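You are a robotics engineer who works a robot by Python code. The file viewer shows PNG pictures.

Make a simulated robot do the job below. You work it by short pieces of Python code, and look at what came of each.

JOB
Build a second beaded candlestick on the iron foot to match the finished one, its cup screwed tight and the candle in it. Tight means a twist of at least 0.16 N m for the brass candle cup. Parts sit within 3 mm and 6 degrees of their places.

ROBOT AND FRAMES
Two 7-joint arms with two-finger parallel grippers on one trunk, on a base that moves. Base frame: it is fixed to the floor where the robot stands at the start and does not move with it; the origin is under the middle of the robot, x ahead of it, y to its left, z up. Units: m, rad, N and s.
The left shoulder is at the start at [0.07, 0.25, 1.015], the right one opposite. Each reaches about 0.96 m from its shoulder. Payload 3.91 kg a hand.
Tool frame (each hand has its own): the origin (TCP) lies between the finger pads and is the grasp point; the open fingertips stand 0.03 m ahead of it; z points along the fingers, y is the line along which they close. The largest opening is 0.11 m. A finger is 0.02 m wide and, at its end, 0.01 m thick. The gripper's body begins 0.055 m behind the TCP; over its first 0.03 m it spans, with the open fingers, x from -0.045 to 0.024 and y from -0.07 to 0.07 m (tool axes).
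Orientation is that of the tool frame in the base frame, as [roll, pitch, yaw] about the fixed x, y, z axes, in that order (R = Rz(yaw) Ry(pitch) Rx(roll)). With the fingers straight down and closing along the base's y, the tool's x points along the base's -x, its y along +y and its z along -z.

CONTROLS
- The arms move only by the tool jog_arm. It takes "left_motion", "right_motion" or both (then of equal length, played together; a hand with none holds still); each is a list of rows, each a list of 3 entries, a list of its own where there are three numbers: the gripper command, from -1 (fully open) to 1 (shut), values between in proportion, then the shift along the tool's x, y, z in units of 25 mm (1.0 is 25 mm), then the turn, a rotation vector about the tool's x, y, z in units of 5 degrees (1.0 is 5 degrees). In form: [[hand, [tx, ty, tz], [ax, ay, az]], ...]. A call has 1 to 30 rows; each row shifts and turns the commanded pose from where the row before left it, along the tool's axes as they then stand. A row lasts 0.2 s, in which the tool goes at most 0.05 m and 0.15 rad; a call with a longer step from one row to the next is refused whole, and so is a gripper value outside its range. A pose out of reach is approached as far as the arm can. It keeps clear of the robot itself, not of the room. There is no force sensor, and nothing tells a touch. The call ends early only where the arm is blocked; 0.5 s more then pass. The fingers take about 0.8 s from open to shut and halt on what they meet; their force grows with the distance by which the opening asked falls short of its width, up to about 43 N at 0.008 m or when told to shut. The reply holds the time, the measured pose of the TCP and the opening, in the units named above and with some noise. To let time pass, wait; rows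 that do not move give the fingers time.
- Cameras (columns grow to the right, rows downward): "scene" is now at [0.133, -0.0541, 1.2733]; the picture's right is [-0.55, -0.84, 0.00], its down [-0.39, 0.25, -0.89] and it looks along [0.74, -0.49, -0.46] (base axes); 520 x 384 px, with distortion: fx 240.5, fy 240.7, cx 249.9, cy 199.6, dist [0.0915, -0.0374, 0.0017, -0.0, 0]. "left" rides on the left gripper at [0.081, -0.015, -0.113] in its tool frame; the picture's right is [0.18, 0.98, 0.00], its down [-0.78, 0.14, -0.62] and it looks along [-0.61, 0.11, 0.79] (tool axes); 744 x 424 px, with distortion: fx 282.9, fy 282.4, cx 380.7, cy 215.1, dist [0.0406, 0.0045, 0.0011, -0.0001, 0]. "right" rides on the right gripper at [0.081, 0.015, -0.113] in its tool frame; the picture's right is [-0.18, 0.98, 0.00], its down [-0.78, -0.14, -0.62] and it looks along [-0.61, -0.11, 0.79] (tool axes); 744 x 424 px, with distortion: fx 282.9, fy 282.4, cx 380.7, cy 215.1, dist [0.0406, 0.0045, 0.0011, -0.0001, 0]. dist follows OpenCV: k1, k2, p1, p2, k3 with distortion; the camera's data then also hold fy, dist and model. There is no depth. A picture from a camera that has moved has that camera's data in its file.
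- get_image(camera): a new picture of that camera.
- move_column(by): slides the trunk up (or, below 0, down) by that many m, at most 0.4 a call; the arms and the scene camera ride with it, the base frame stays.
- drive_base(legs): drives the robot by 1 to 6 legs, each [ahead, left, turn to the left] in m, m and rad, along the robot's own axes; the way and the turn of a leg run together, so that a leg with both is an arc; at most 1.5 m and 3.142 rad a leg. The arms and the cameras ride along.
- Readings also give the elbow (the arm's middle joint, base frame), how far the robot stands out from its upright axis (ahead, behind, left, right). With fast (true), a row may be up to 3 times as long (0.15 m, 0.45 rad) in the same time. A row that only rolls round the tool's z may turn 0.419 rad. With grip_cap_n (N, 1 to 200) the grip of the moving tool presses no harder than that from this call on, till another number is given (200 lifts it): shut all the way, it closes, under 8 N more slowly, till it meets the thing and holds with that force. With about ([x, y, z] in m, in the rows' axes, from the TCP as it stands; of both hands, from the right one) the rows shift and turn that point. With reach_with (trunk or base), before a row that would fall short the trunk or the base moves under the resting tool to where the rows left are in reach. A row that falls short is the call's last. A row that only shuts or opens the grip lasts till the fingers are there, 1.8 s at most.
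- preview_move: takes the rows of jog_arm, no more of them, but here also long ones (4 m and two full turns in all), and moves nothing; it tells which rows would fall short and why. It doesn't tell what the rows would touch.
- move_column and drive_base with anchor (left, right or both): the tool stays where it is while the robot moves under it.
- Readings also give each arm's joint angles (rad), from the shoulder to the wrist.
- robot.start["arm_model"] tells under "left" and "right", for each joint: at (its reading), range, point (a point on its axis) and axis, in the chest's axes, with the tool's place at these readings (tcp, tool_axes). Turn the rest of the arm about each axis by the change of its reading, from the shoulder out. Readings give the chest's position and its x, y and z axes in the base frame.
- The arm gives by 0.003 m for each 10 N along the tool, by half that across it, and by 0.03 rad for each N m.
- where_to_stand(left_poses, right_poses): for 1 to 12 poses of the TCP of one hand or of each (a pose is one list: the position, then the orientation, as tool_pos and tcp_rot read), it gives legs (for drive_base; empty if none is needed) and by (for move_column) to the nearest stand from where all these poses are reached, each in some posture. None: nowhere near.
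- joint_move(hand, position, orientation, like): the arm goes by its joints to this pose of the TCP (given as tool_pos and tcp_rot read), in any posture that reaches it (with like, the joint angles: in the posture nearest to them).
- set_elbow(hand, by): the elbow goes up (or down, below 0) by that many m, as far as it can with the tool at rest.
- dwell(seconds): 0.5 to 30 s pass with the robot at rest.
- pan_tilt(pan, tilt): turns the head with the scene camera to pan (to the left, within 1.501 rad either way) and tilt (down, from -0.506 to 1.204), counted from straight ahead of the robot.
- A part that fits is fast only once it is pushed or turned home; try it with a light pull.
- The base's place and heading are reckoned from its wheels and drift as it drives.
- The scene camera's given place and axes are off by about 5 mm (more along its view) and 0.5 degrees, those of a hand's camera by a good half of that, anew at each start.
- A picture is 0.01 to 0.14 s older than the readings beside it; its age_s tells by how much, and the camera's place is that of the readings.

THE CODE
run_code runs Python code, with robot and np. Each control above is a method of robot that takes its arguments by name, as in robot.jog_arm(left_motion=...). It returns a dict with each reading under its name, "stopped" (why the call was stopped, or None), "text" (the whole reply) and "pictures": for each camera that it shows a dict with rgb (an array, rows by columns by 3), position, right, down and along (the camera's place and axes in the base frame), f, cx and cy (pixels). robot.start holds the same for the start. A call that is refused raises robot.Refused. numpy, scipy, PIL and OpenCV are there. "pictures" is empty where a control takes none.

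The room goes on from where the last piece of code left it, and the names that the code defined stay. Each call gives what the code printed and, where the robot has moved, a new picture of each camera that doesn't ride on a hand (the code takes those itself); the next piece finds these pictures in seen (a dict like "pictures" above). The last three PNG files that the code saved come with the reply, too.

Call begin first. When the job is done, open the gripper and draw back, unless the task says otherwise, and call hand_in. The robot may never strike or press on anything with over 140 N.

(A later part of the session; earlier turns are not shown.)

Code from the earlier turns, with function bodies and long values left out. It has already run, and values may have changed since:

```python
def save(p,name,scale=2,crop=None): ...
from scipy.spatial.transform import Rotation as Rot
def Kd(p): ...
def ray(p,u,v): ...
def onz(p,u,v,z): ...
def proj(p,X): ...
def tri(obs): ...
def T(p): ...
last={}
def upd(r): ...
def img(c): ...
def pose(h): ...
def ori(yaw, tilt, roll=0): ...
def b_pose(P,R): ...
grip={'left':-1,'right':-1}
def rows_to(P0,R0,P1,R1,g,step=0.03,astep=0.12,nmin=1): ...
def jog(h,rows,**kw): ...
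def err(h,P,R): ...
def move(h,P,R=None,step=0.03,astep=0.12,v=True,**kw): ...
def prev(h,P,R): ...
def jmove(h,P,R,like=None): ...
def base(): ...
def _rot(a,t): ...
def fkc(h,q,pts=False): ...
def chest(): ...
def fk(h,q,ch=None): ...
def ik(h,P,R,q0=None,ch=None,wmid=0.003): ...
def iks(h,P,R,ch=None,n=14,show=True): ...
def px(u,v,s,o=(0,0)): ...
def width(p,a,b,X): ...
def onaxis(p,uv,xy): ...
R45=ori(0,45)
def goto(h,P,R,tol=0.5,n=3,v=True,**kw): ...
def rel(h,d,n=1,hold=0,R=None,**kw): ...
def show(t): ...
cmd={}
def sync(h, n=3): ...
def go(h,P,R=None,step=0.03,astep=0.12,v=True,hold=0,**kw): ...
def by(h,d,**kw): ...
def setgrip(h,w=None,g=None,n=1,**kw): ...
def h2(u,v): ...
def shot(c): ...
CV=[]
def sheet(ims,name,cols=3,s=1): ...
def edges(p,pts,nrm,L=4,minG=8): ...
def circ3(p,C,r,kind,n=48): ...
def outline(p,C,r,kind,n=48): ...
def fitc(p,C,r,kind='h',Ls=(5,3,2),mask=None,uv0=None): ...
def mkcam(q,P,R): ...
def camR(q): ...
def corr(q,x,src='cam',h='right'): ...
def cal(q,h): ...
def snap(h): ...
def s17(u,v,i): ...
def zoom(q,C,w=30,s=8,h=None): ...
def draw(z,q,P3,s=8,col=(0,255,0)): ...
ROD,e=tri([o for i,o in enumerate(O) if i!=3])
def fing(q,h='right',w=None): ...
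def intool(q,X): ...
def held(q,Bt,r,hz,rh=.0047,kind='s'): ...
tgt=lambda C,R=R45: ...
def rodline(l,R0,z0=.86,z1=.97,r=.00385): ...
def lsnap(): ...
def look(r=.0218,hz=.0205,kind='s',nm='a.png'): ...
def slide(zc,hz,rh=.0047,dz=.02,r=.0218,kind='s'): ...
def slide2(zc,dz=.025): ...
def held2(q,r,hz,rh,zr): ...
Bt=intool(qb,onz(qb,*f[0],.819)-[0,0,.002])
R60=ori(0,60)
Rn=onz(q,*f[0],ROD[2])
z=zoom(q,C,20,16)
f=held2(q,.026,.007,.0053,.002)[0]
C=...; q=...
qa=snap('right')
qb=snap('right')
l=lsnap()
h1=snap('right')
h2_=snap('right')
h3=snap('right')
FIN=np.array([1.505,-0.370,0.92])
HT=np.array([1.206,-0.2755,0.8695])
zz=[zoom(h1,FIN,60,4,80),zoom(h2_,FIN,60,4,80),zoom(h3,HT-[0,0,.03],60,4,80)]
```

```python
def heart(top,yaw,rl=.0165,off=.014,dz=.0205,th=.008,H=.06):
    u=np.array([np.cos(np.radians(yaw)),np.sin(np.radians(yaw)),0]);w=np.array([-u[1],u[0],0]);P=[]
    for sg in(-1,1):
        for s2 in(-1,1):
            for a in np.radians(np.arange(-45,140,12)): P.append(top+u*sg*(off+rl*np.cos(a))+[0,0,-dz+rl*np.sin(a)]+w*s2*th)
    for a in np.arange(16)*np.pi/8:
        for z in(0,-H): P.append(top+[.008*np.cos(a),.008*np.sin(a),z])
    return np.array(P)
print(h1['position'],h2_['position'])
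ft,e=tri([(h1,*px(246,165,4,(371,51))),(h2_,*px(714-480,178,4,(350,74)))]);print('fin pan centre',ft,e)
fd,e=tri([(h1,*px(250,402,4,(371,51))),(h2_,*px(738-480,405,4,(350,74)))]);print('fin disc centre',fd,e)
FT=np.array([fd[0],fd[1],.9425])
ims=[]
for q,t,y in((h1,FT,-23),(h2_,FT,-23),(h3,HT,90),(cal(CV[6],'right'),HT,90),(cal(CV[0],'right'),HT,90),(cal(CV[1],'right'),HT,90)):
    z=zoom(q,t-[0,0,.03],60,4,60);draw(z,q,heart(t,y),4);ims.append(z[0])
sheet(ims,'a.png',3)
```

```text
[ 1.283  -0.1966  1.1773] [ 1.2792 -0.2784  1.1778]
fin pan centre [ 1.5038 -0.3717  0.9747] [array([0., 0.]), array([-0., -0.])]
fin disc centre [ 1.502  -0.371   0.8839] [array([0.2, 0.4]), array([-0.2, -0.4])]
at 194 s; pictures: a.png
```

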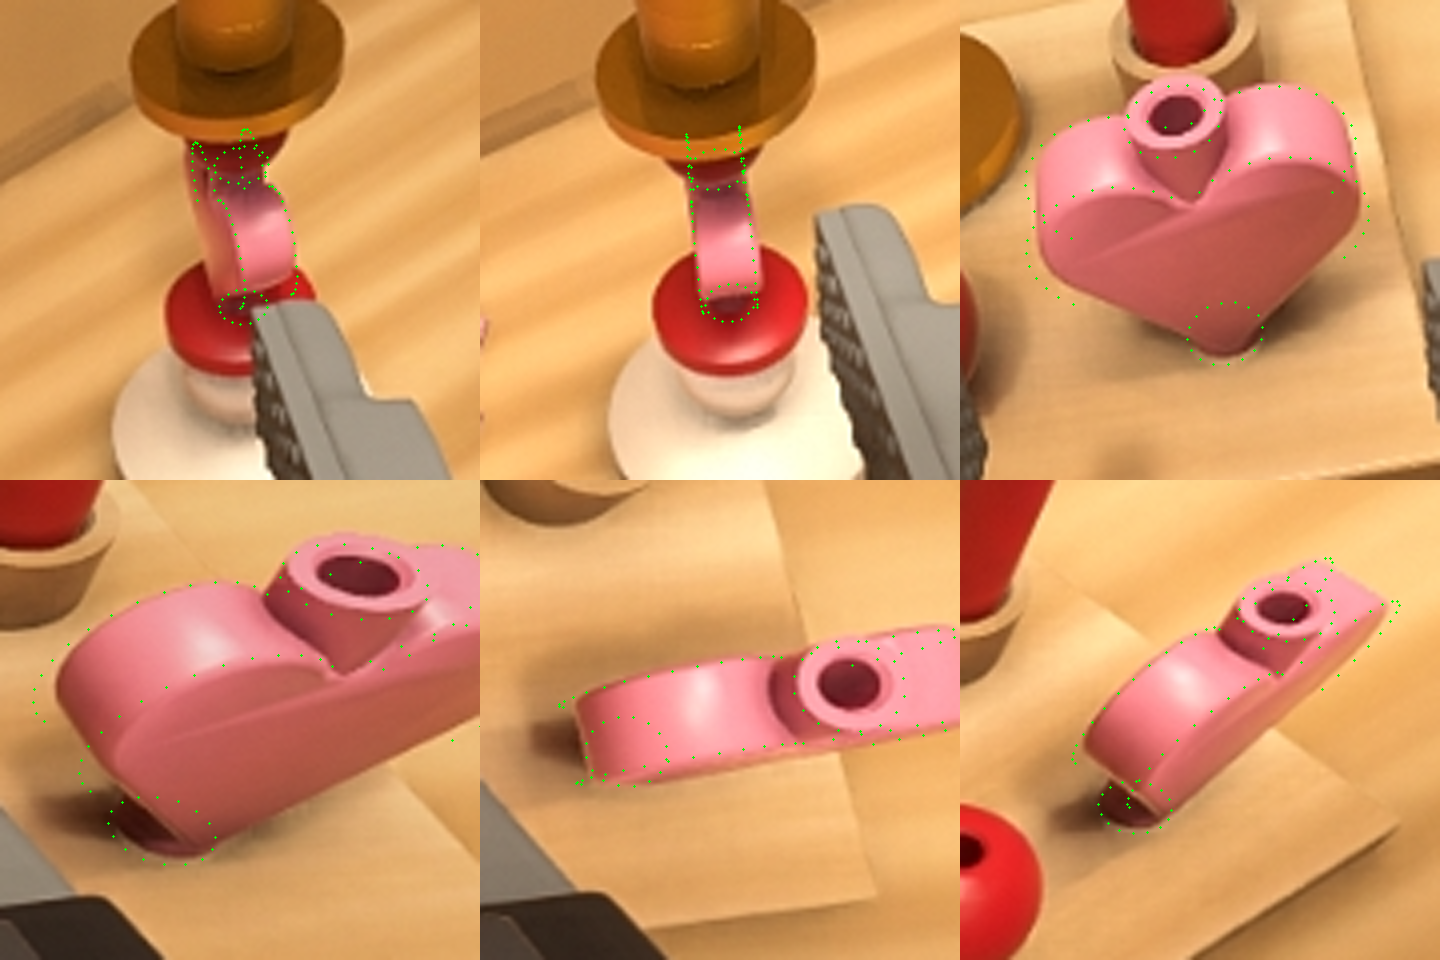

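```python
Bt=np.array([0,0,.018]);HZ=.0195
setgrip('right',w=.068)
go('right',[1.16,-0.275,0.93],ori(0,45))
go('right',HT-[0,0,HZ]-R60@Bt+[0,0,.05],R60,hold=1);q=snap('right')
fh=fitc(q,HT,.0046);H=onz(q,*fh[0],HT[2]);print(fh,H)
by('right',H-[0,0,HZ]-q['tool'][0]-R60@Bt+[0,0,.015],step=.01,hold=1);q=snap('right')
fh=fitc(q,HT,.0046);H=onz(q,*fh[0],HT[2]);d=H-[0,0,HZ]-q['tool'][0]-R60@Bt;print(fh,H,d)
z=zoom(q,H,130,4,90);draw(z,q,heart(H,90,.016,.013,HZ),4);draw(z,q,fing(q),4,(0,0,255));save(z[0],'a.png',1)
```

```text
right opening 0.0681
right cmd [ 1.16  -0.275  0.93 ] cmd-meas [-0.3 -0.7 -3.6] [ 0.1 -0.1  0.2] q [ 0.98  1.52 -1.44  2.24  0.47 -0.78 -1.93] open 0.0681
right cmd [ 1.197  -0.2755  0.9156] cmd-meas [ 2.1  1.7 -1.7] [-0.   0.3  0.1] q [ 1.1   1.38 -1.44  2.06  0.92 -0.94 -2.26] open 0.0681
(array([380.9729, 182.2076]), np.float64(1.4213704893932226), np.float64(0.7916666666666666)) [ 1.2058 -0.2766  0.8695]
right cmd [ 1.1997 -0.275   0.8788] cmd-meas [ 0.2 -0.5 -2.7] [-0.   0.3  0.1] q [ 1.04  1.34 -1.46  2.01  0.84 -0.89 -2.22] open 0.0681
(array([380.2532, 190.8667]), np.float64(1.8393948338514263), np.float64(0.9791666666666666)) [ 1.2068 -0.2758  0.8695] [-0.0012 -0.0015 -0.016 ]
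at 199 s; pictures: scene, a.png
```

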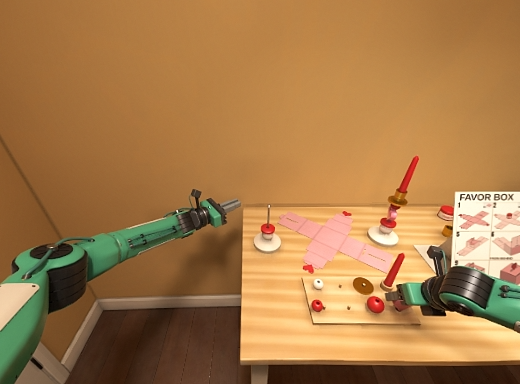

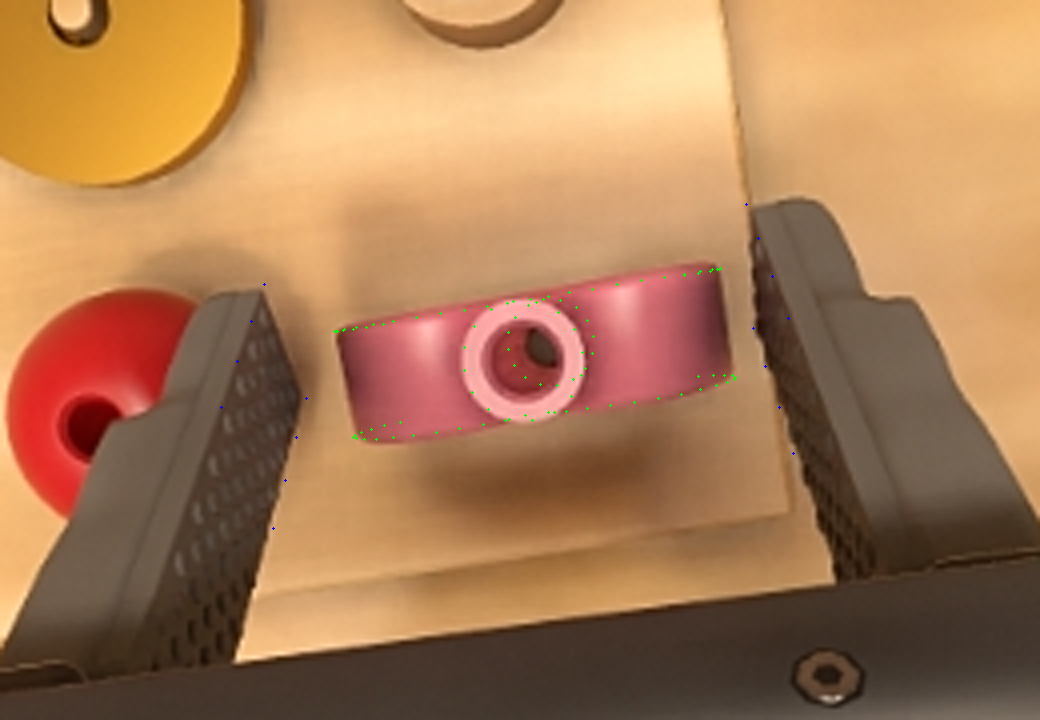

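```python
by('right',[-0.0006,-0.0008,-0.0155],step=.004,hold=1);qa=snap('right')
setgrip('right',g=1,n=2,grip_cap_n=12);qb=snap('right')
by('right',[0,0,0.02],step=.005);by('right',[0,0,0.04]);qc=snap('right')
def hh(q):
    C=q['tool'][0]+q['tool'][1]@Bt;return fitc(q,C+[0,0,HZ],.0085)
for q in(qa,qb,qc): print(hh(q),q['tool'][0])
sheet([zoom(q,(380,190),70,4,40)[0] for q in(qa,qb,qc)],'a.png',3)
sheet([zoom(q,(378,190),24,11)[0] for q in(qa,qb,qc)],'b.png',3)
```

```text
right cmd [ 1.1991 -0.2758  0.8633] cmd-meas [ 0.8  1.1 -1.1] [-0.   0.3 -0. ] q [ 1.02  1.33 -1.47  1.99  0.81 -0.86 -2.21] open 0.0681
right opening 0.0571
right cmd [ 1.1991 -0.2758  0.8833] cmd-meas [ 0.7  0.7 -2.6] [-0.3  0.   0. ] q [ 1.04  1.35 -1.45  2.01  0.87 -0.89 -2.24] open 0.0571
right cmd [ 1.1991 -0.2758  0.9233] cmd-meas [ 1.7 -0.1 -4.2] [-0.2 -0.1  0.1] q [ 1.1   1.38 -1.4   2.06  0.95 -0.96 -2.28] open 0.0571
(array([372.0646, 194.4856]), np.float64(-0.37941572294739884), np.float64(1.0)) [ 1.1987 -0.2771  0.864 ]
(array([373.7564, 195.2806]), np.float64(-0.34660280942018257), np.float64(1.0)) [ 1.1984 -0.2773  0.865 ]
(array([373.7736, 195.2548]), np.float64(-0.35965809146505706), np.float64(1.0)) [ 1.1978 -0.2758  0.9267]
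at 203 s; pictures: scene, a.png, b.png
```

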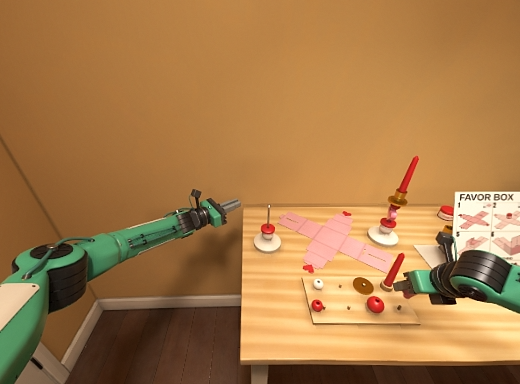

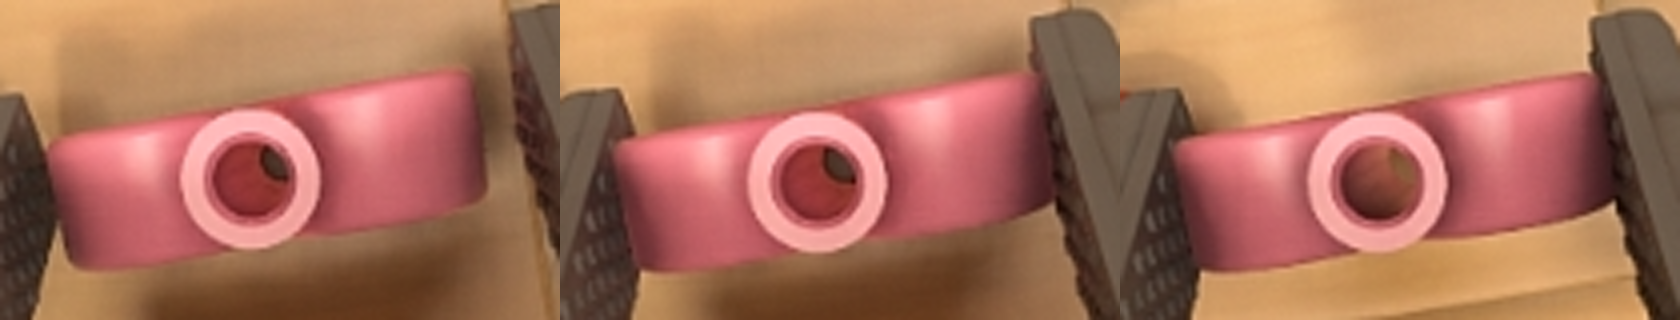

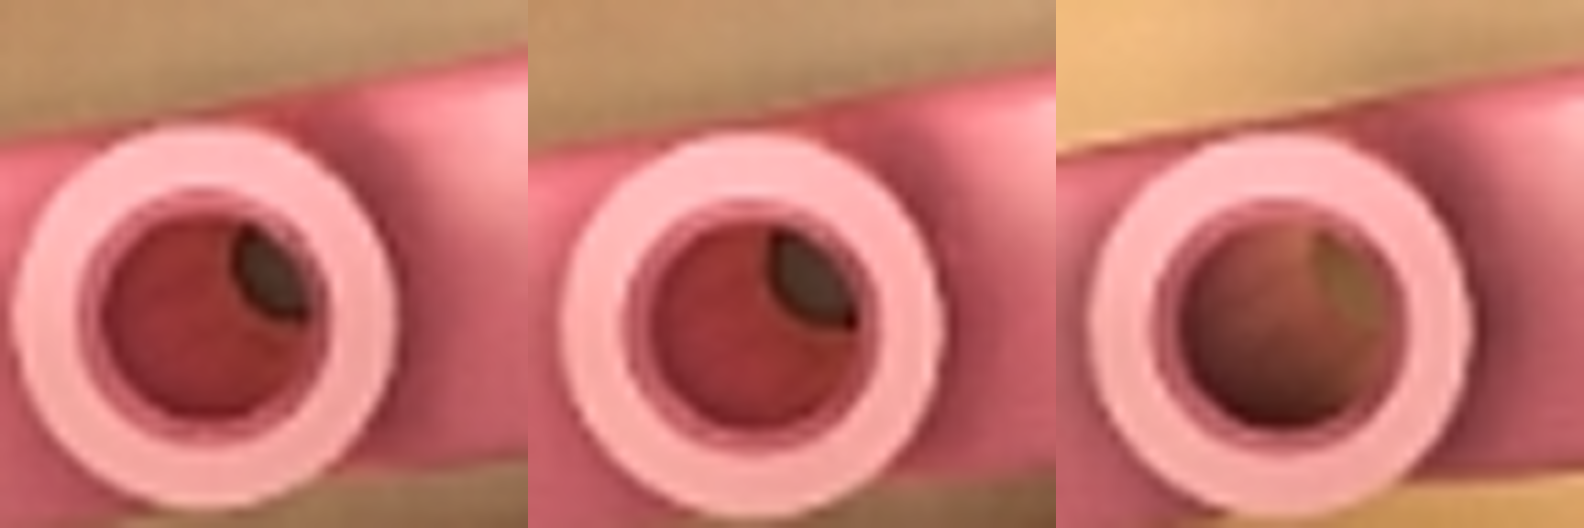

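```python
Bt=intool(qb,onz(qb,*hh(qb)[0],HT[2])-[0,0,HZ]);print(Bt)
RH=ori(67,60);HB=.040
go('right',[1.20,-0.25,1.07],R60)
go('right',[1.33,-0.05,1.08],ori(35,60))
print(ik('right',tgt([ROD[0],ROD[1],1.04],RH),RH,last['right_joint angles']))
prev('right',tgt([ROD[0],ROD[1],1.04],RH),RH)
```

```text
[-0.0015 -0.0003  0.0165]
right cmd [ 1.2  -0.25  1.07] cmd-meas [ 2.   0.3 -3.1] [-0.2 -0.1  0.1] q [ 1.3   1.37 -1.22  2.15  1.21 -1.3  -2.35] open 0.0571
right cmd [ 1.33 -0.05  1.08] cmd-meas [ 3.6  2.1 -5.3] [-0.1  0.1 -0.2] q [ 1.41  0.82 -1.27  1.77  1.34 -1.27 -2.83] open 0.0571
(array([ 1.7949,  0.4188, -1.9784,  1.4442,  1.5708, -0.7047, -3.002 ]), np.float64(0.385609418231921), np.float64(3.644773372002419e-11))
right hand would fall short: row 2, 3, 4 (row 2: joint 7 at its end (1 is at the shoulder); short by 0.049 m and 0.14 rad; another posture of the arm reaches the last pose; with reach_with the robot looks for a place from which the rows are in reach)
at 207 s; pictures: scene
```

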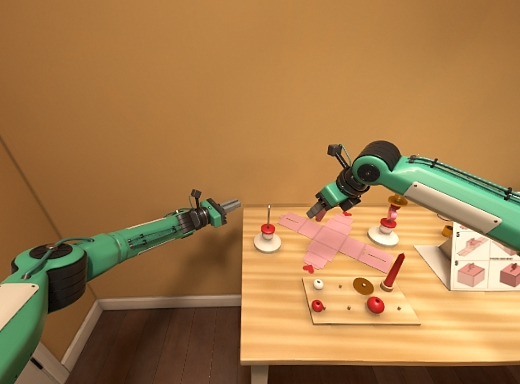

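```python
P=np.array([1.28,-0.08,1.20]);R=ori(25,60)
go('right',P,R)
qn=np.array(last['right_joint angles']);like=qn+[0,0,0,0,-np.pi,-2*qn[5],np.pi];print(like)
jmove('right',P,R,like=like);cmd['right']=(P,R)
q=snap('right');print(hh(q))
prev('right',tgt([ROD[0],ROD[1],1.04],RH),RH)
save(zoom(q,(378,190),24,11)[0],'b.png',1)
```

```text
right cmd [ 1.28 -0.08  1.2 ] cmd-meas [-0.1  0.6 -0.6] [0.1 0.2 0.1] q [ 1.57  0.89 -1.18  1.89  1.41 -1.49 -2.6 ] open 0.0571
[ 1.571   0.892  -1.183   1.888  -1.7276  1.487   0.5376]
Traceback (most recent call last):
  File "code43", line 5, in <module>
    jmove('right',P,R,like=like);cmd['right']=(P,R)
    ~~~~~^^^^^^^^^^^^^^^^^^^^^^^
  File "code6", line 56, in jmove
    r=upd(robot.joint_move(hand=h,position=bp[:3],orientation=bp[3:],**kw))
          ~~~~~~~~~~~~~~~~^^^^^^^^^^^^^^^^^^^^^^^^^^^^^^^^^^^^^^^^^^^^^^^^
Refused: it found no way there; nothing moved
at 209 s; pictures: scene
```

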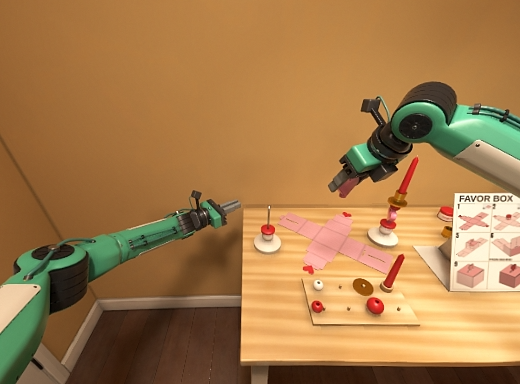

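```python
qn=np.array(last['right_joint angles']);q2_=qn.copy();q2_[5]=-0.45
P,R,_=fk('right',q2_);R=Rot.from_matrix(R).as_matrix();print(P,R[:,2])
go('right',P,R)
qn=np.array(last['right_joint angles']);like=qn+[0,0,0,0,-np.pi,-2*qn[5],np.pi];print(like)
jmove('right',P,R,like=like);cmd['right']=(P,R)
q=snap('right');print(hh(q))
prev('right',[1.38,-0.02,1.12],RH)
```

```text
[1.3088 0.0288 1.3537] [ 0.6277  0.7755 -0.0678]
right cmd [1.3088 0.0288 1.3537] cmd-meas [-0.1  1.7 -0.8] [0.1 0.  0.4] q [ 1.38  0.81 -0.88  1.89  1.35 -0.65 -2.66] open 0.0571
[ 1.375   0.806  -0.876   1.89   -1.7886  0.648   0.4866]
Traceback (most recent call last):
  File "code44", line 6, in <module>
    jmove('right',P,R,like=like);cmd['right']=(P,R)
    ~~~~~^^^^^^^^^^^^^^^^^^^^^^^
  File "code6", line 56, in jmove
    r=upd(robot.joint_move(hand=h,position=bp[:3],orientation=bp[3:],**kw))
          ~~~~~~~~~~~~~~~~^^^^^^^^^^^^^^^^^^^^^^^^^^^^^^^^^^^^^^^^^^^^^^^^
Refused: it found no way there; nothing moved
at 211 s; pictures: scene
```

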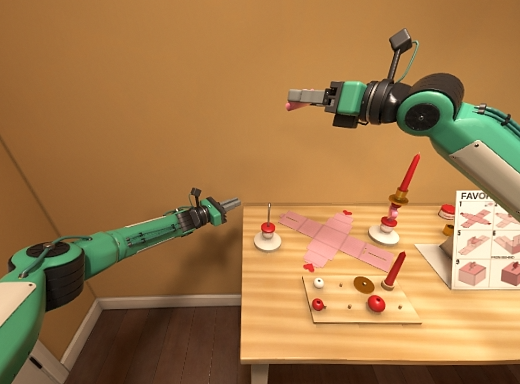

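```python
P=np.array([1.34,-0.03,1.22])
sols=iks('right',P,RH)
def qrows(h,qs):
    # rows that follow a joint path (model), starting at the commanded pose
    P0,R0=cmd[h];rows=[]
    for qq in qs:
        p,r,_=fk(h,qq);r=Rot.from_matrix(r).as_matrix()
        rows+=rows_to(P0,R0,p,r,grip[h],.04,.14);P0,R0=p,r
    return rows,(P0,R0)
qn=np.array(last['right_joint angles'])
qa_=qn.copy();qa_[5]=0.6
qb_=qa_+[0,0,0,0,-np.pi,0,np.pi]
path=[qn+(qa_-qn)*s for s in np.linspace(0,1,11)[1:]]+[qa_+(qb_-qa_)*s for s in np.linspace(0,1,16)[1:]]
rows,end=qrows('right',path);print(len(rows),np.array([fk('right',x)[0] for x in path])[::3])
print(robot.preview_move(right_motion=rows[:30])['text'])
```

```text
[ 1.82  0.72 -1.51  1.46 -1.2   1.33 -0.41] margin 0.68 elbow [ 1.03 -0.35  1.29]
   [-0.95  2.49  1.04  1.46  2.35 -1.06  2.55] margin 0.08 elbow [ 1.   -0.33  1.4 ]
   [-0.92  2.5   0.99  1.46 -0.75  1.04 -0.62] margin 0.06 elbow [ 1.   -0.33  1.41]
   [ 2.43 -0.4   2.56  1.46 -1.91 -1.35  1.32] margin 0.00 elbow [0.99 0.05 1.48]
   [ 2.43 -0.4   2.57  1.46  1.22  1.35 -1.82] margin 0.00 elbow [0.99 0.05 1.49]
25 [[ 1.3023  0.0313  1.3793]
 [ 1.2801  0.0272  1.4463]
 [ 1.2449  0.0029  1.5026]
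 [ 1.2015 -0.0383  1.5404]
 [ 1.1632  0.0064  1.51  ]
 [ 1.1592  0.0471  1.4577]
 [ 1.1912  0.068   1.4035]
 [ 1.2469  0.0613  1.3681]
 [ 1.305   0.0295  1.365 ]]
every row is in reach
at 211 s; pictures: scene
```

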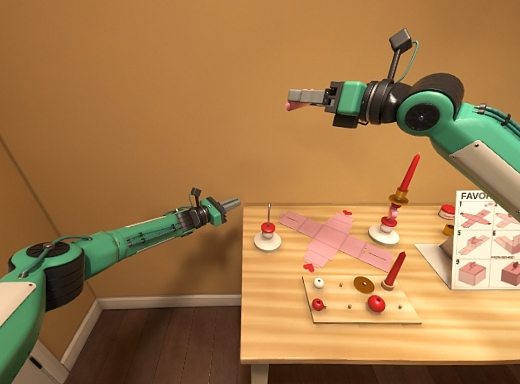

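```python
r=jog('right',rows);cmd['right']=end
print(last['right_joint angles'],err('right',*end))
q=snap('right');print(hh(q))
prev('right',[1.34,-0.03,1.22],RH)
```

```text
[2.229, 0.892, -1.99, 1.897, 0.279, -0.009, -1.175] (array([-0.3842,  1.4131, -4.9667]), array([-0.0556,  0.2173, -0.2302]))
None
every row is in reach
at 217 s; pictures: scene
```

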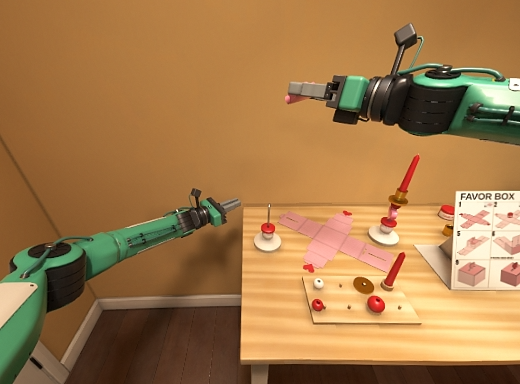

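```python
go('right',[1.34,-0.03,1.22],RH)
q=snap('right');print(hh(q))
prev('right',tgt([ROD[0],ROD[1],1.04],RH),RH)
save(zoom(q,(378,190),24,11)[0],'b.png',1)
```

```text
right cmd [ 1.34 -0.03  1.22] cmd-meas [ 1.9 -2.4 -0.6] [-0.2  0.2 -0.2] q [ 2.39  0.52 -2.45  1.48 -0.45  0.92 -0.8 ] open 0.0571
(array([373.8054, 194.976 ]), np.float64(-0.37867135507099103), np.float64(0.9375))
every row is in reach
at 220 s; pictures: scene, b.png
```

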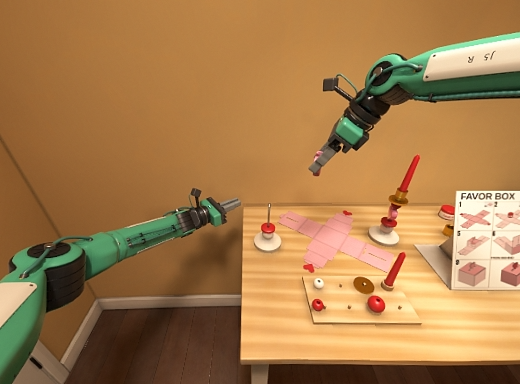

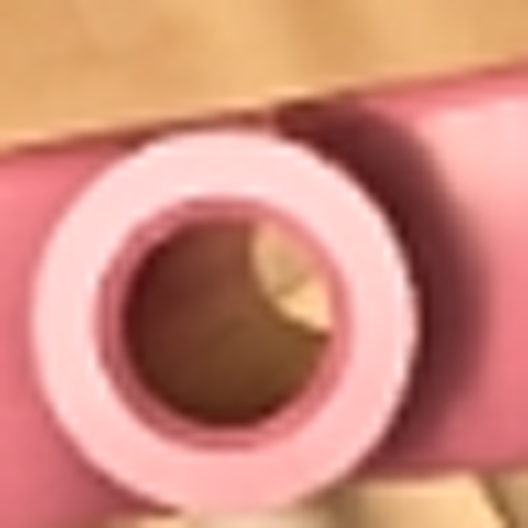

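```python
hd=np.array([np.cos(np.radians(67)),np.sin(np.radians(67)),0])
go('right',tgt(ROD-hd*.025+[0,0,HB+.05],RH),RH)
go('right',tgt(ROD-hd*.022+[0,0,HB+.010],RH),RH,hold=2)
q=snap('right');l=lsnap();C=q['tool'][0]+q['tool'][1]@Bt
f=fitc(q,ROD,.003);Rn=onz(q,*f[0],ROD[2]);print('rod',f,Rn)
top=onz(q,*hh(q)[0],C[2]+HZ);bot=onz(q,383.2,188.6,C[2]-HB);print('top',top,'bot',bot,'C',C)
z=zoom(l,C-[0,0,.01],90,4,70);draw(z,l,np.r_[heart(top,157,.016,.013,HZ),circ3(l,ROD,.003,'h',12)],4)
z2=zoom(q,(380,180),45,8,35);draw(z2,q,np.r_[circ3(q,bot,.0046,'h',24),circ3(q,Rn,.003,'h',12)],8)
sheet([z[0],z2[0]],'a.png',2)
```

```text
right cmd [1.4581 0.0481 1.0922] cmd-meas [ 1.  -1.  -1.3] [-0.2  0.2 -0.2] q [ 1.9   0.31 -2.17  1.02 -0.66  0.94 -0.79] open 0.0571
right cmd [1.4593 0.0509 1.0522] cmd-meas [ 0.8 -0.5 -2.8] [-0.1  0.2 -0.1] q [ 1.85  0.31 -2.16  1.01 -0.68  0.9  -0.8 ] open 0.0571
rod (array([379.9587, 157.7434]), np.float64(-0.028066659845591188), np.float64(1.0)) [1.4697 0.0785 0.9872]
top [1.461  0.0586 1.0594] bot [1.4612 0.0585 0.9999] C [1.4611 0.0585 1.0399]
at 223 s; pictures: scene, a.png
```

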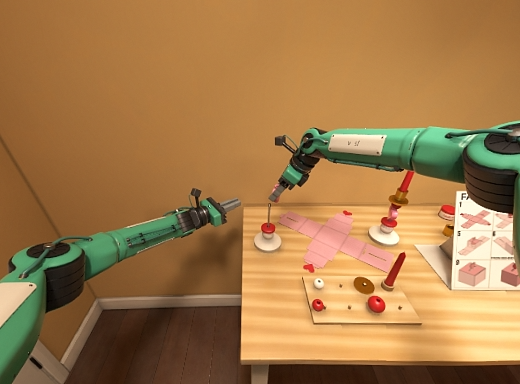

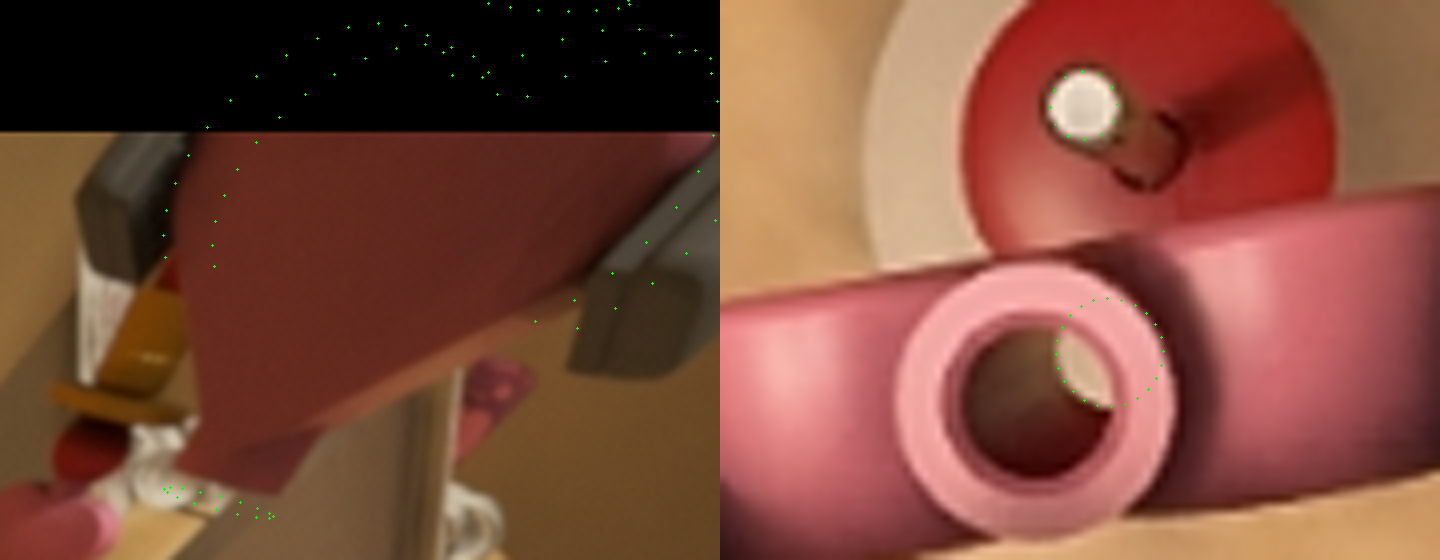

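```python
by('right',(Rn-bot)*[1,1,0]+[0,0,-.009],step=.008,hold=2)
def lookh():
    q=snap('right');l=lsnap();C=q['tool'][0]+q['tool'][1]@Bt
    top=onz(q,*hh(q)[0],C[2]+HZ);bot=onz(q,383.2,188.6,C[2]-HB);print('hole px',hh(q)[0],'bot-rod',np.round((bot-ROD)*1000,1))
    z=zoom(l,bot,45,8,35);draw(z,l,np.r_[heart(top,157,.016,.013,HZ),circ3(l,ROD,.003,'h',12)],8)
    z2=zoom(q,(380,190),30,12,24);draw(z2,q,circ3(q,bot,.0046,'h',24),12);draw(z2,q,circ3(q,ROD,.003,'h',16),12,(0,0,255))
    sheet([z[0],z2[0][:560]],'a.png',2);return q,l,C
q,l,C=lookh()
```

```text
right cmd [1.4679 0.0708 1.0432] cmd-meas [ 3.5 -0.3 -3. ] [-0.1  0.2 -0.2] q [ 1.82  0.26 -2.15  0.96 -0.68  0.9  -0.8 ] open 0.0571
hole px [373.8029 194.9701] bot-rod [-2.3  0.3  3.4]
at 224 s; pictures: scene, a.png
```

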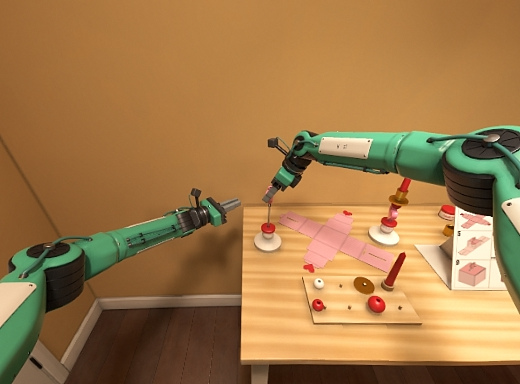

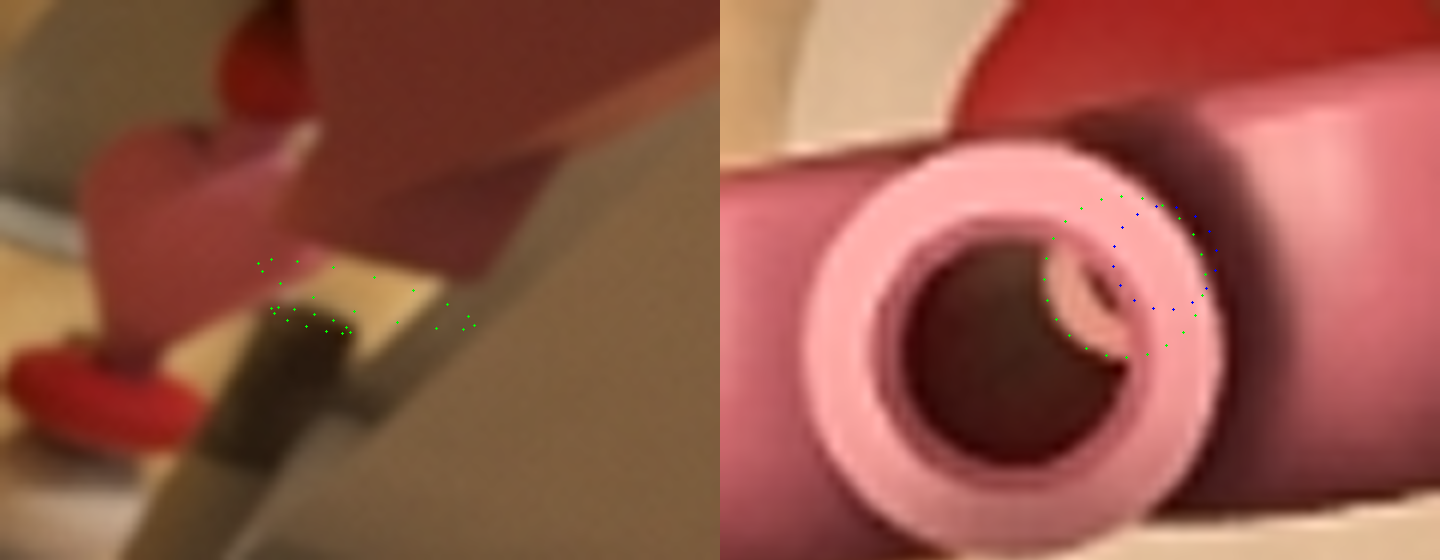

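```python
by('right',[.0019,0,-.002],hold=2);q,l,C=lookh()
```

```text
right cmd [1.4698 0.0708 1.0412] cmd-meas [ 0.5 -0.6 -3.4] [-0.2  0.2 -0.1] q [ 1.81  0.26 -2.15  0.94 -0.68  0.9  -0.81] open 0.0571
hole px [373.7881 194.9458] bot-rod [1.4 0.7 1.7]
at 225 s; pictures: scene, a.png
```

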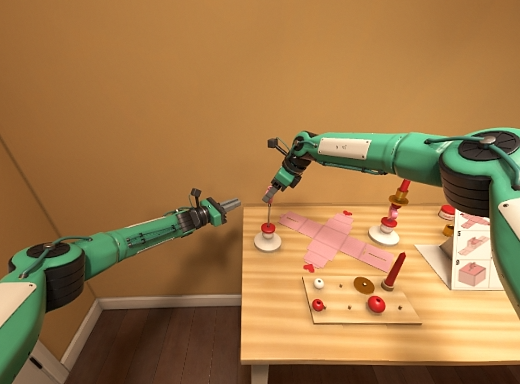

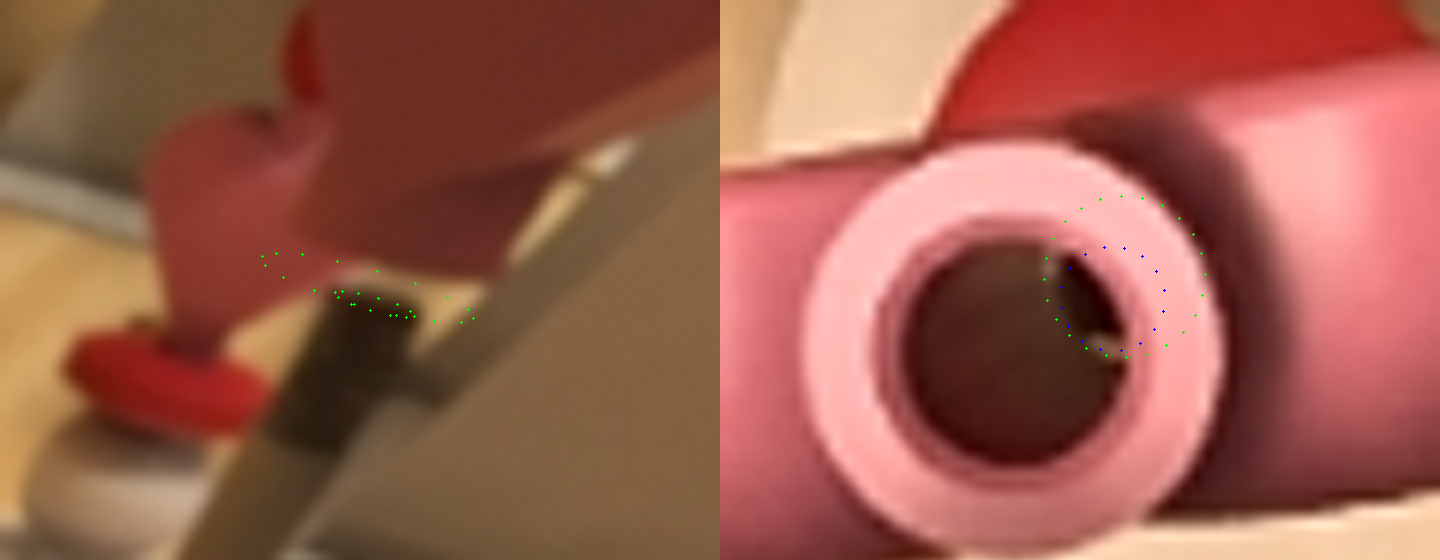

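```python
by('right',[-.0002,0,-.012],step=.002,hold=1);q,l,C=lookh()
if np.linalg.norm(hh(q)[0]-[373.8,194.95])<1:
    by('right',[0,0,-.02],step=.004,hold=1);q,l,C=lookh()
```

```text
right cmd [1.4696 0.0708 1.0292] cmd-meas [ 2.1  0.3 -3.3] [-0.2  0.1 -0.2] q [ 1.79  0.26 -2.15  0.94 -0.69  0.89 -0.81] open 0.0571
hole px [373.7717 194.9649] bot-rod [-0.4  0.5 -9.9]
right cmd [1.4696 0.0708 1.0092] cmd-meas [ 0.4  0.8 -1.1] [-0.3  0.1 -0.2] q [ 1.76  0.26 -2.15  0.94 -0.7   0.87 -0.82] open 0.0571
hole px [373.8458 194.492 ] bot-rod [  0.5  -0.1 -31.5]
at 228 s; pictures: scene, a.png
```

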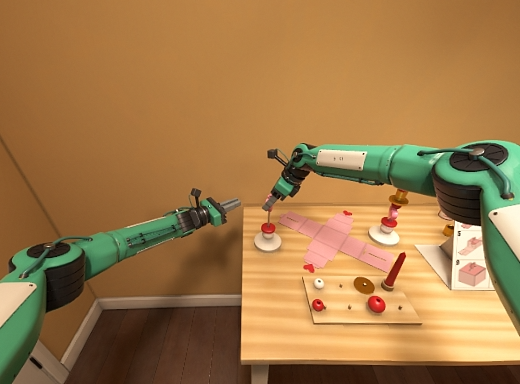

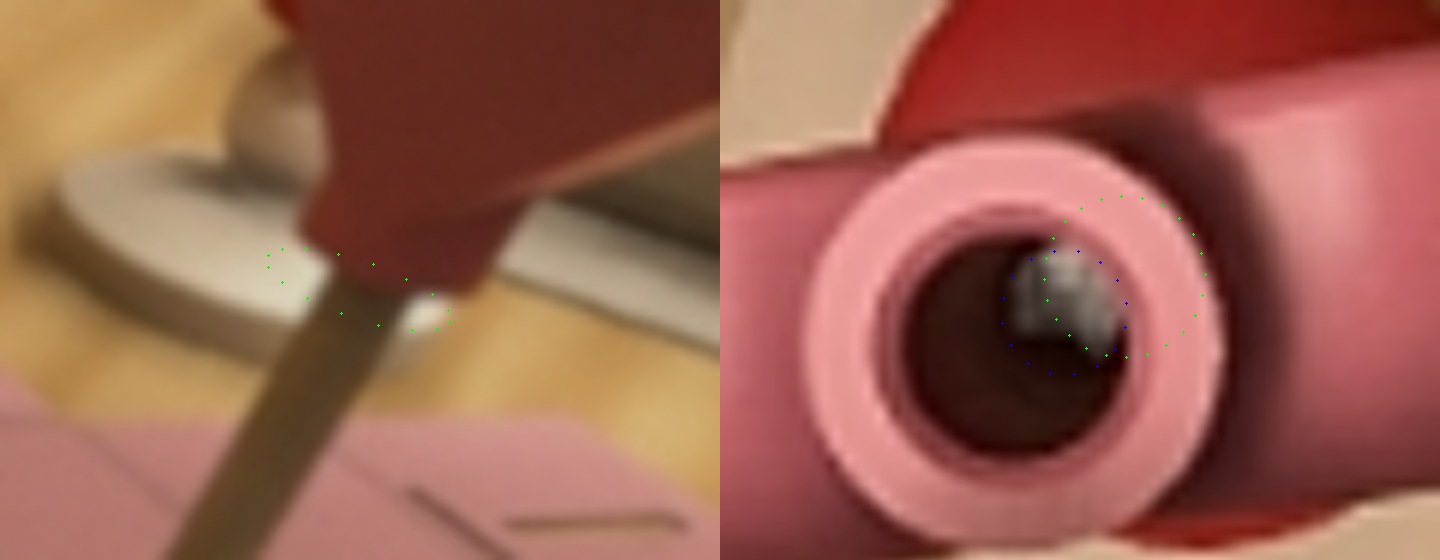

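```python
slide2(0.9245,.02);q,l,C=lookh()
save(l,'b.png',3,(400,40,700,290))
```

```text
[ -0.6  -0.4 -11.1] z 0.9761 rod [  0.3 195.2  -0.3] cmd-meas [ 1.6  0.2 -1.8]
[  0.2  -0.9 -31.5] z 0.9556 rod [  4.5 148.    0.2] cmd-meas [ 1.7  1.2 -1.5]
[ -0.4  -0.7 -52.6] z 0.9346 rod [-0.5 -3.4 -0.1] cmd-meas [ 1.8  1.  -0.6]
[ -1.1   0.8 -61.5] z 0.9257 rod [-0.3 -3.7 -0.2] cmd-meas [ 2.8 -0.6 -1.4]
[  0.6   0.5 -64.2] z 0.923 rod [-0.  -3.4 -0.2] cmd-meas [ 2.1 -0.7 -0.2]
hole px [373.8512 194.7741] bot-rod [   0.6    0.4 -104.2]
at 233 s; pictures: scene, a.png, b.png
```

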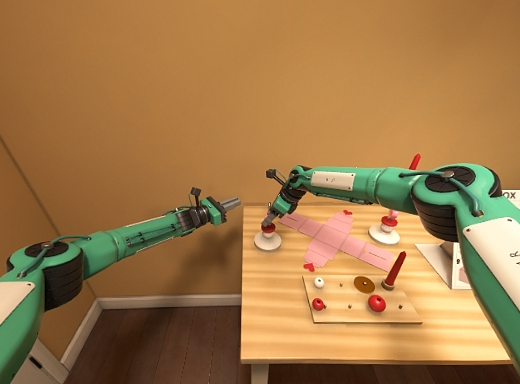

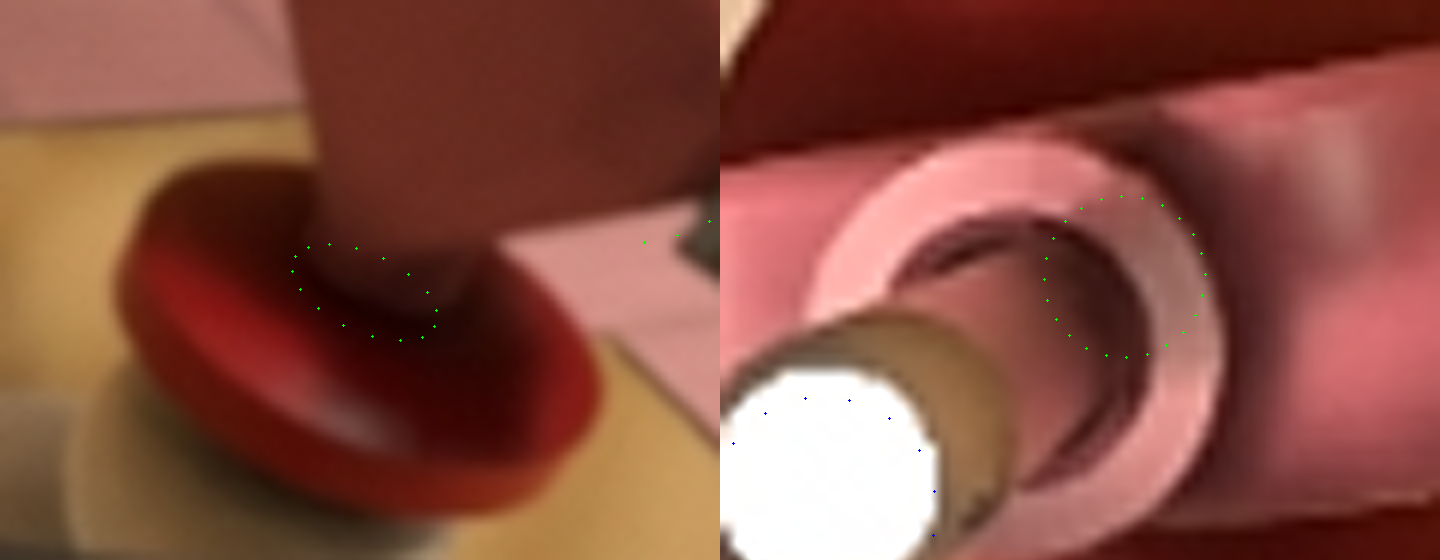

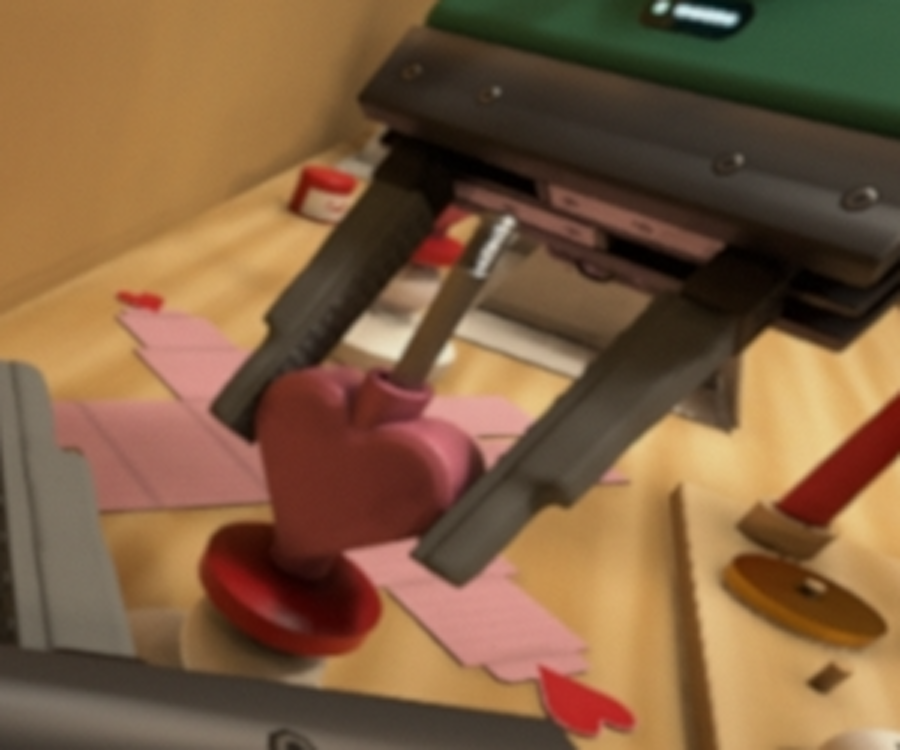

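```python
setgrip('right',w=.075,n=2);qb=snap('right');print(hh(qb))
go('right',cmd['right'][0]-hd*.05+[0,0,.07])
go('right',[1.30,-0.04,1.02],RH)
SR=np.array([1.204,-0.0454,0.824]);Bt=np.array([-.001,0,.0225])
prev('right',tgt(SR+[0,0,.05],RH),RH)
setgrip('right',w=.046)
go('right',tgt(SR+[0,0,.10],RH),RH)
go('right',tgt(SR+[0,0,.05],RH),RH,hold=1);q=snap('right')
f=fitc(q,SR,.0155,'s');S=onz(q,*f[0],SR[2]);print(f,S)
by('right',S-q['tool'][0]-RH@Bt+[0,0,.018],step=.01,hold=1);q=snap('right')
f=fitc(q,SR,.0155,'s');S=onz(q,*f[0],SR[2]);d=S-q['tool'][0]-RH@Bt;print(f,S,d,fitc(q,S+[0,0,.014],.0052))
z=zoom(q,S,130,4,90);draw(z,q,np.r_[circ3(q,S,.0155,'s'),circ3(q,S+[0,0,.014],.0046,'h',16)],4);draw(z,q,fing(q),4,(0,0,255));save(z[0],'a.png',1)
```

```text
right opening 0.0752
(array([372.3303, 196.3527]), np.float64(-0.6361026164931493), np.float64(0.7083333333333334))
right cmd [1.4506 0.0253 1.0078] cmd-meas [ 2.  -0.1 -1.9] [-0.1  0.  -0.2] q [ 1.81  0.37 -2.18  1.08 -0.7   0.84 -0.83] open 0.0752
right cmd [ 1.3  -0.04  1.02] cmd-meas [ 1.4  2.  -3.6] [-0.2  0.1 -0.1] q [ 1.99  0.76 -2.23  1.72 -1.03  0.7  -0.53] open 0.0752
every row is in reach
right opening 0.0467
right cmd [ 1.1999 -0.055   0.944 ] cmd-meas [ 1.4  2.1 -3.8] [ 0.1  0.1 -0.1] q [ 1.83  0.96 -2.18  2.02 -1.48  0.64 -0.24] open 0.0467
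right cmd [ 1.1999 -0.055   0.894 ] cmd-meas [ 4.2  0.1 -1.6] [ 0.  -0.  -0.2] q [ 1.72  0.93 -2.18  1.98 -1.57  0.57 -0.22] open 0.0467
(array([387.1459, 180.7663]), np.float64(0.4248664053595246), np.float64(0.7708333333333334)) [ 1.203 -0.045  0.824]
right cmd [ 1.2022 -0.0548  0.8601] cmd-meas [ 2.8  0.1 -0.1] [ 0.  -0.  -0.2] q [ 1.63  0.92 -2.14  1.94 -1.62  0.55 -0.22] open 0.0467
(array([381.125 , 184.7108]), np.float64(0.49455166121017313), np.float64(0.5833333333333334)) [ 1.2037 -0.0452  0.824 ] [ 0.0001 -0.0003 -0.0167] (array([379.0691, 185.3356]), np.float64(0.3782714874951271), np.float64(1.0))
at 243 s; pictures: scene, a.png
```

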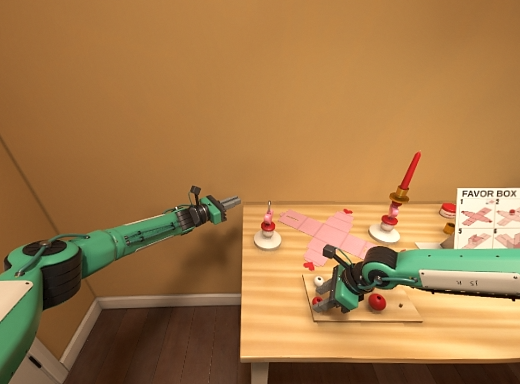

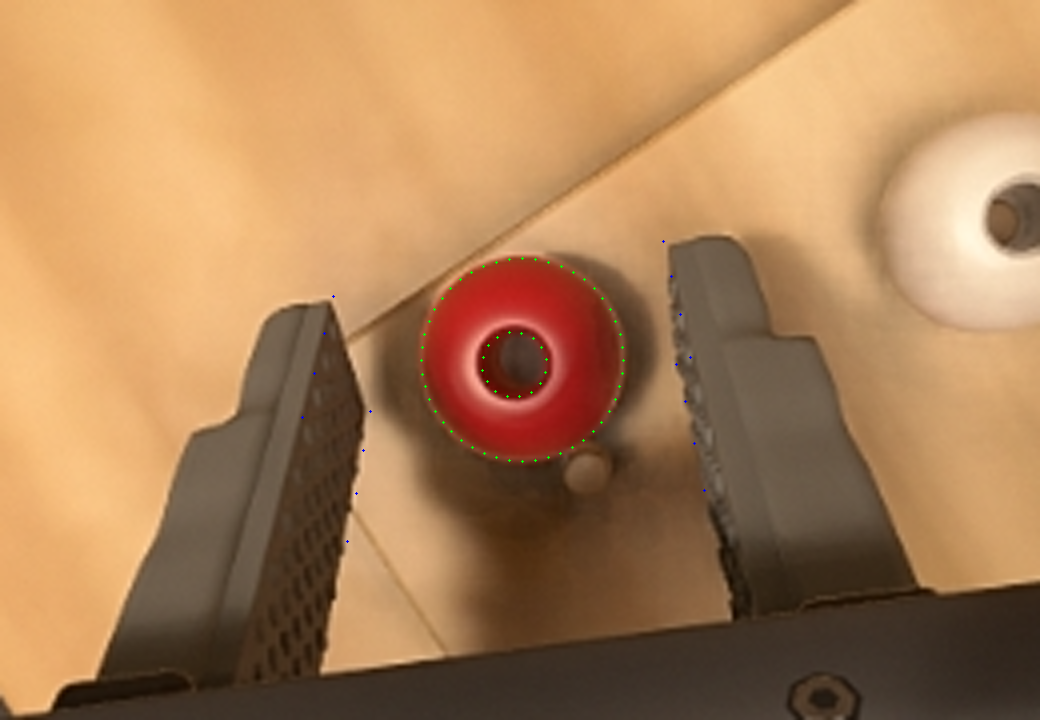

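```python
by('right',[0,-0.0003,-0.0165],step=.004,hold=1);qa=snap('right')
setgrip('right',g=1,n=2,grip_cap_n=12);qb=snap('right')
by('right',[0,0,0.02],step=.005);by('right',[0,0,0.04]);qc=snap('right')
for q in(qa,qb,qc): print(held(q,Bt,.0158,.014,.0052),q['tool'][0])
sheet([zoom(q,(378,188),40,7)[0] for q in(qa,qb,qc)],'b.png',3)
f,fh=held(qb,Bt,.0158,.014,.0052);Bt=intool(qb,onz(qb,*fh[0],.838)-[0,0,.014]);print(Bt)
go('right',[1.28,-0.03,1.05],RH)
go('right',tgt(ROD-hd*.028+[0,0,.014+.02],RH),RH,hold=2)
q=snap('right');f=fitc(q,ROD,.003);Rn=onz(q,*f[0],ROD[2]);C=q['tool'][0]+q['tool'][1]@Bt;print(f,Rn,C)
by('right',(Rn-C)*[1,1,0]+[0,0,ROD[2]+.014+.005-C[2]],step=.01,hold=2)
def looks(r,hz,kind):
    q,l,C=look(r,hz,kind)
    z=zoom(q,C,20,16);draw(z,q,np.r_[circ3(q,C-[0,0,hz],.0046,'h',24)],16);draw(z,q,circ3(q,ROD,.003,'h',24),16,(0,0,255));save(z[0],'c.png',1);return q,l,C
q,l,C=looks(.0158,.014,'s')
```

```text
right cmd [ 1.2022 -0.0551  0.8436] cmd-meas [ 2.1  0.7 -0.7] [ 0.  -0.  -0.2] q [ 1.59  0.91 -2.15  1.91 -1.64  0.52 -0.22] open 0.0467
right opening 0.0307
right cmd [ 1.2022 -0.0551  0.8636] cmd-meas [ 3.5  1.6 -0.2] [-0.1  0.   0.2] q [ 1.62  0.93 -2.13  1.94 -1.62  0.56 -0.22] open 0.0307
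right cmd [ 1.2022 -0.0551  0.9036] cmd-meas [ 0.1 -0.3 -2.2] [-0.1  0.   0.2] q [ 1.68  0.96 -2.1   1.97 -1.58  0.61 -0.22] open 0.0307
((array([376.7394, 186.3748]), np.float64(0.19407827661844987), np.float64(0.7916666666666666)), (array([373.9505, 187.2668]), np.float64(0.4692854241408984), np.float64(1.0))) [ 1.2001 -0.0549  0.8439]
((array([377.9961, 185.2263]), np.float64(0.23733284684799028), np.float64(0.6875000000000001)), (array([375.4273, 185.92  ]), np.float64(0.5019238132037793), np.float64(1.0))) [ 1.2005 -0.0555  0.8444]
((array([377.7051, 184.8963]), np.float64(-0.1018990383329069), np.float64(0.7708333333333333)), (array([374.599 , 185.9629]), np.float64(-0.13359088698165494), np.float64(0.625))) [ 1.202  -0.0544  0.9052]
[-0.0008 -0.      0.0231]
right cmd [ 1.28 -0.03  1.05] cmd-meas [ 1.5  0.9 -2. ] [-0.1  0.   0.2] q [ 1.86  0.85 -1.95  1.8  -1.24  0.87 -0.36] open 0.0307
right cmd [1.4552 0.0419 1.0416] cmd-meas [ 3.7  0.5 -2.7] [-0.1  0.   0.2] q [ 1.69  0.41 -1.82  1.06 -1.06  1.01 -0.66] open 0.0307
(array([379.6706, 137.8835]), np.float64(0.014166920943271225), np.float64(1.0)) [1.47   0.0783 0.9872] [1.4558 0.0517 1.0235]
right cmd [1.4693 0.0685 1.0243] cmd-meas [ 2.7  0.1 -1.8] [-0.1  0.   0.2] q [ 1.65  0.32 -1.81  0.95 -1.06  1.   -0.68] open 0.0307
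bead-rod by pose [ 0.5  1.2 18.7] rod line [-0.1  3.3 -0.2]
at 254 s; pictures: scene, b.png, a.png, c.png
```

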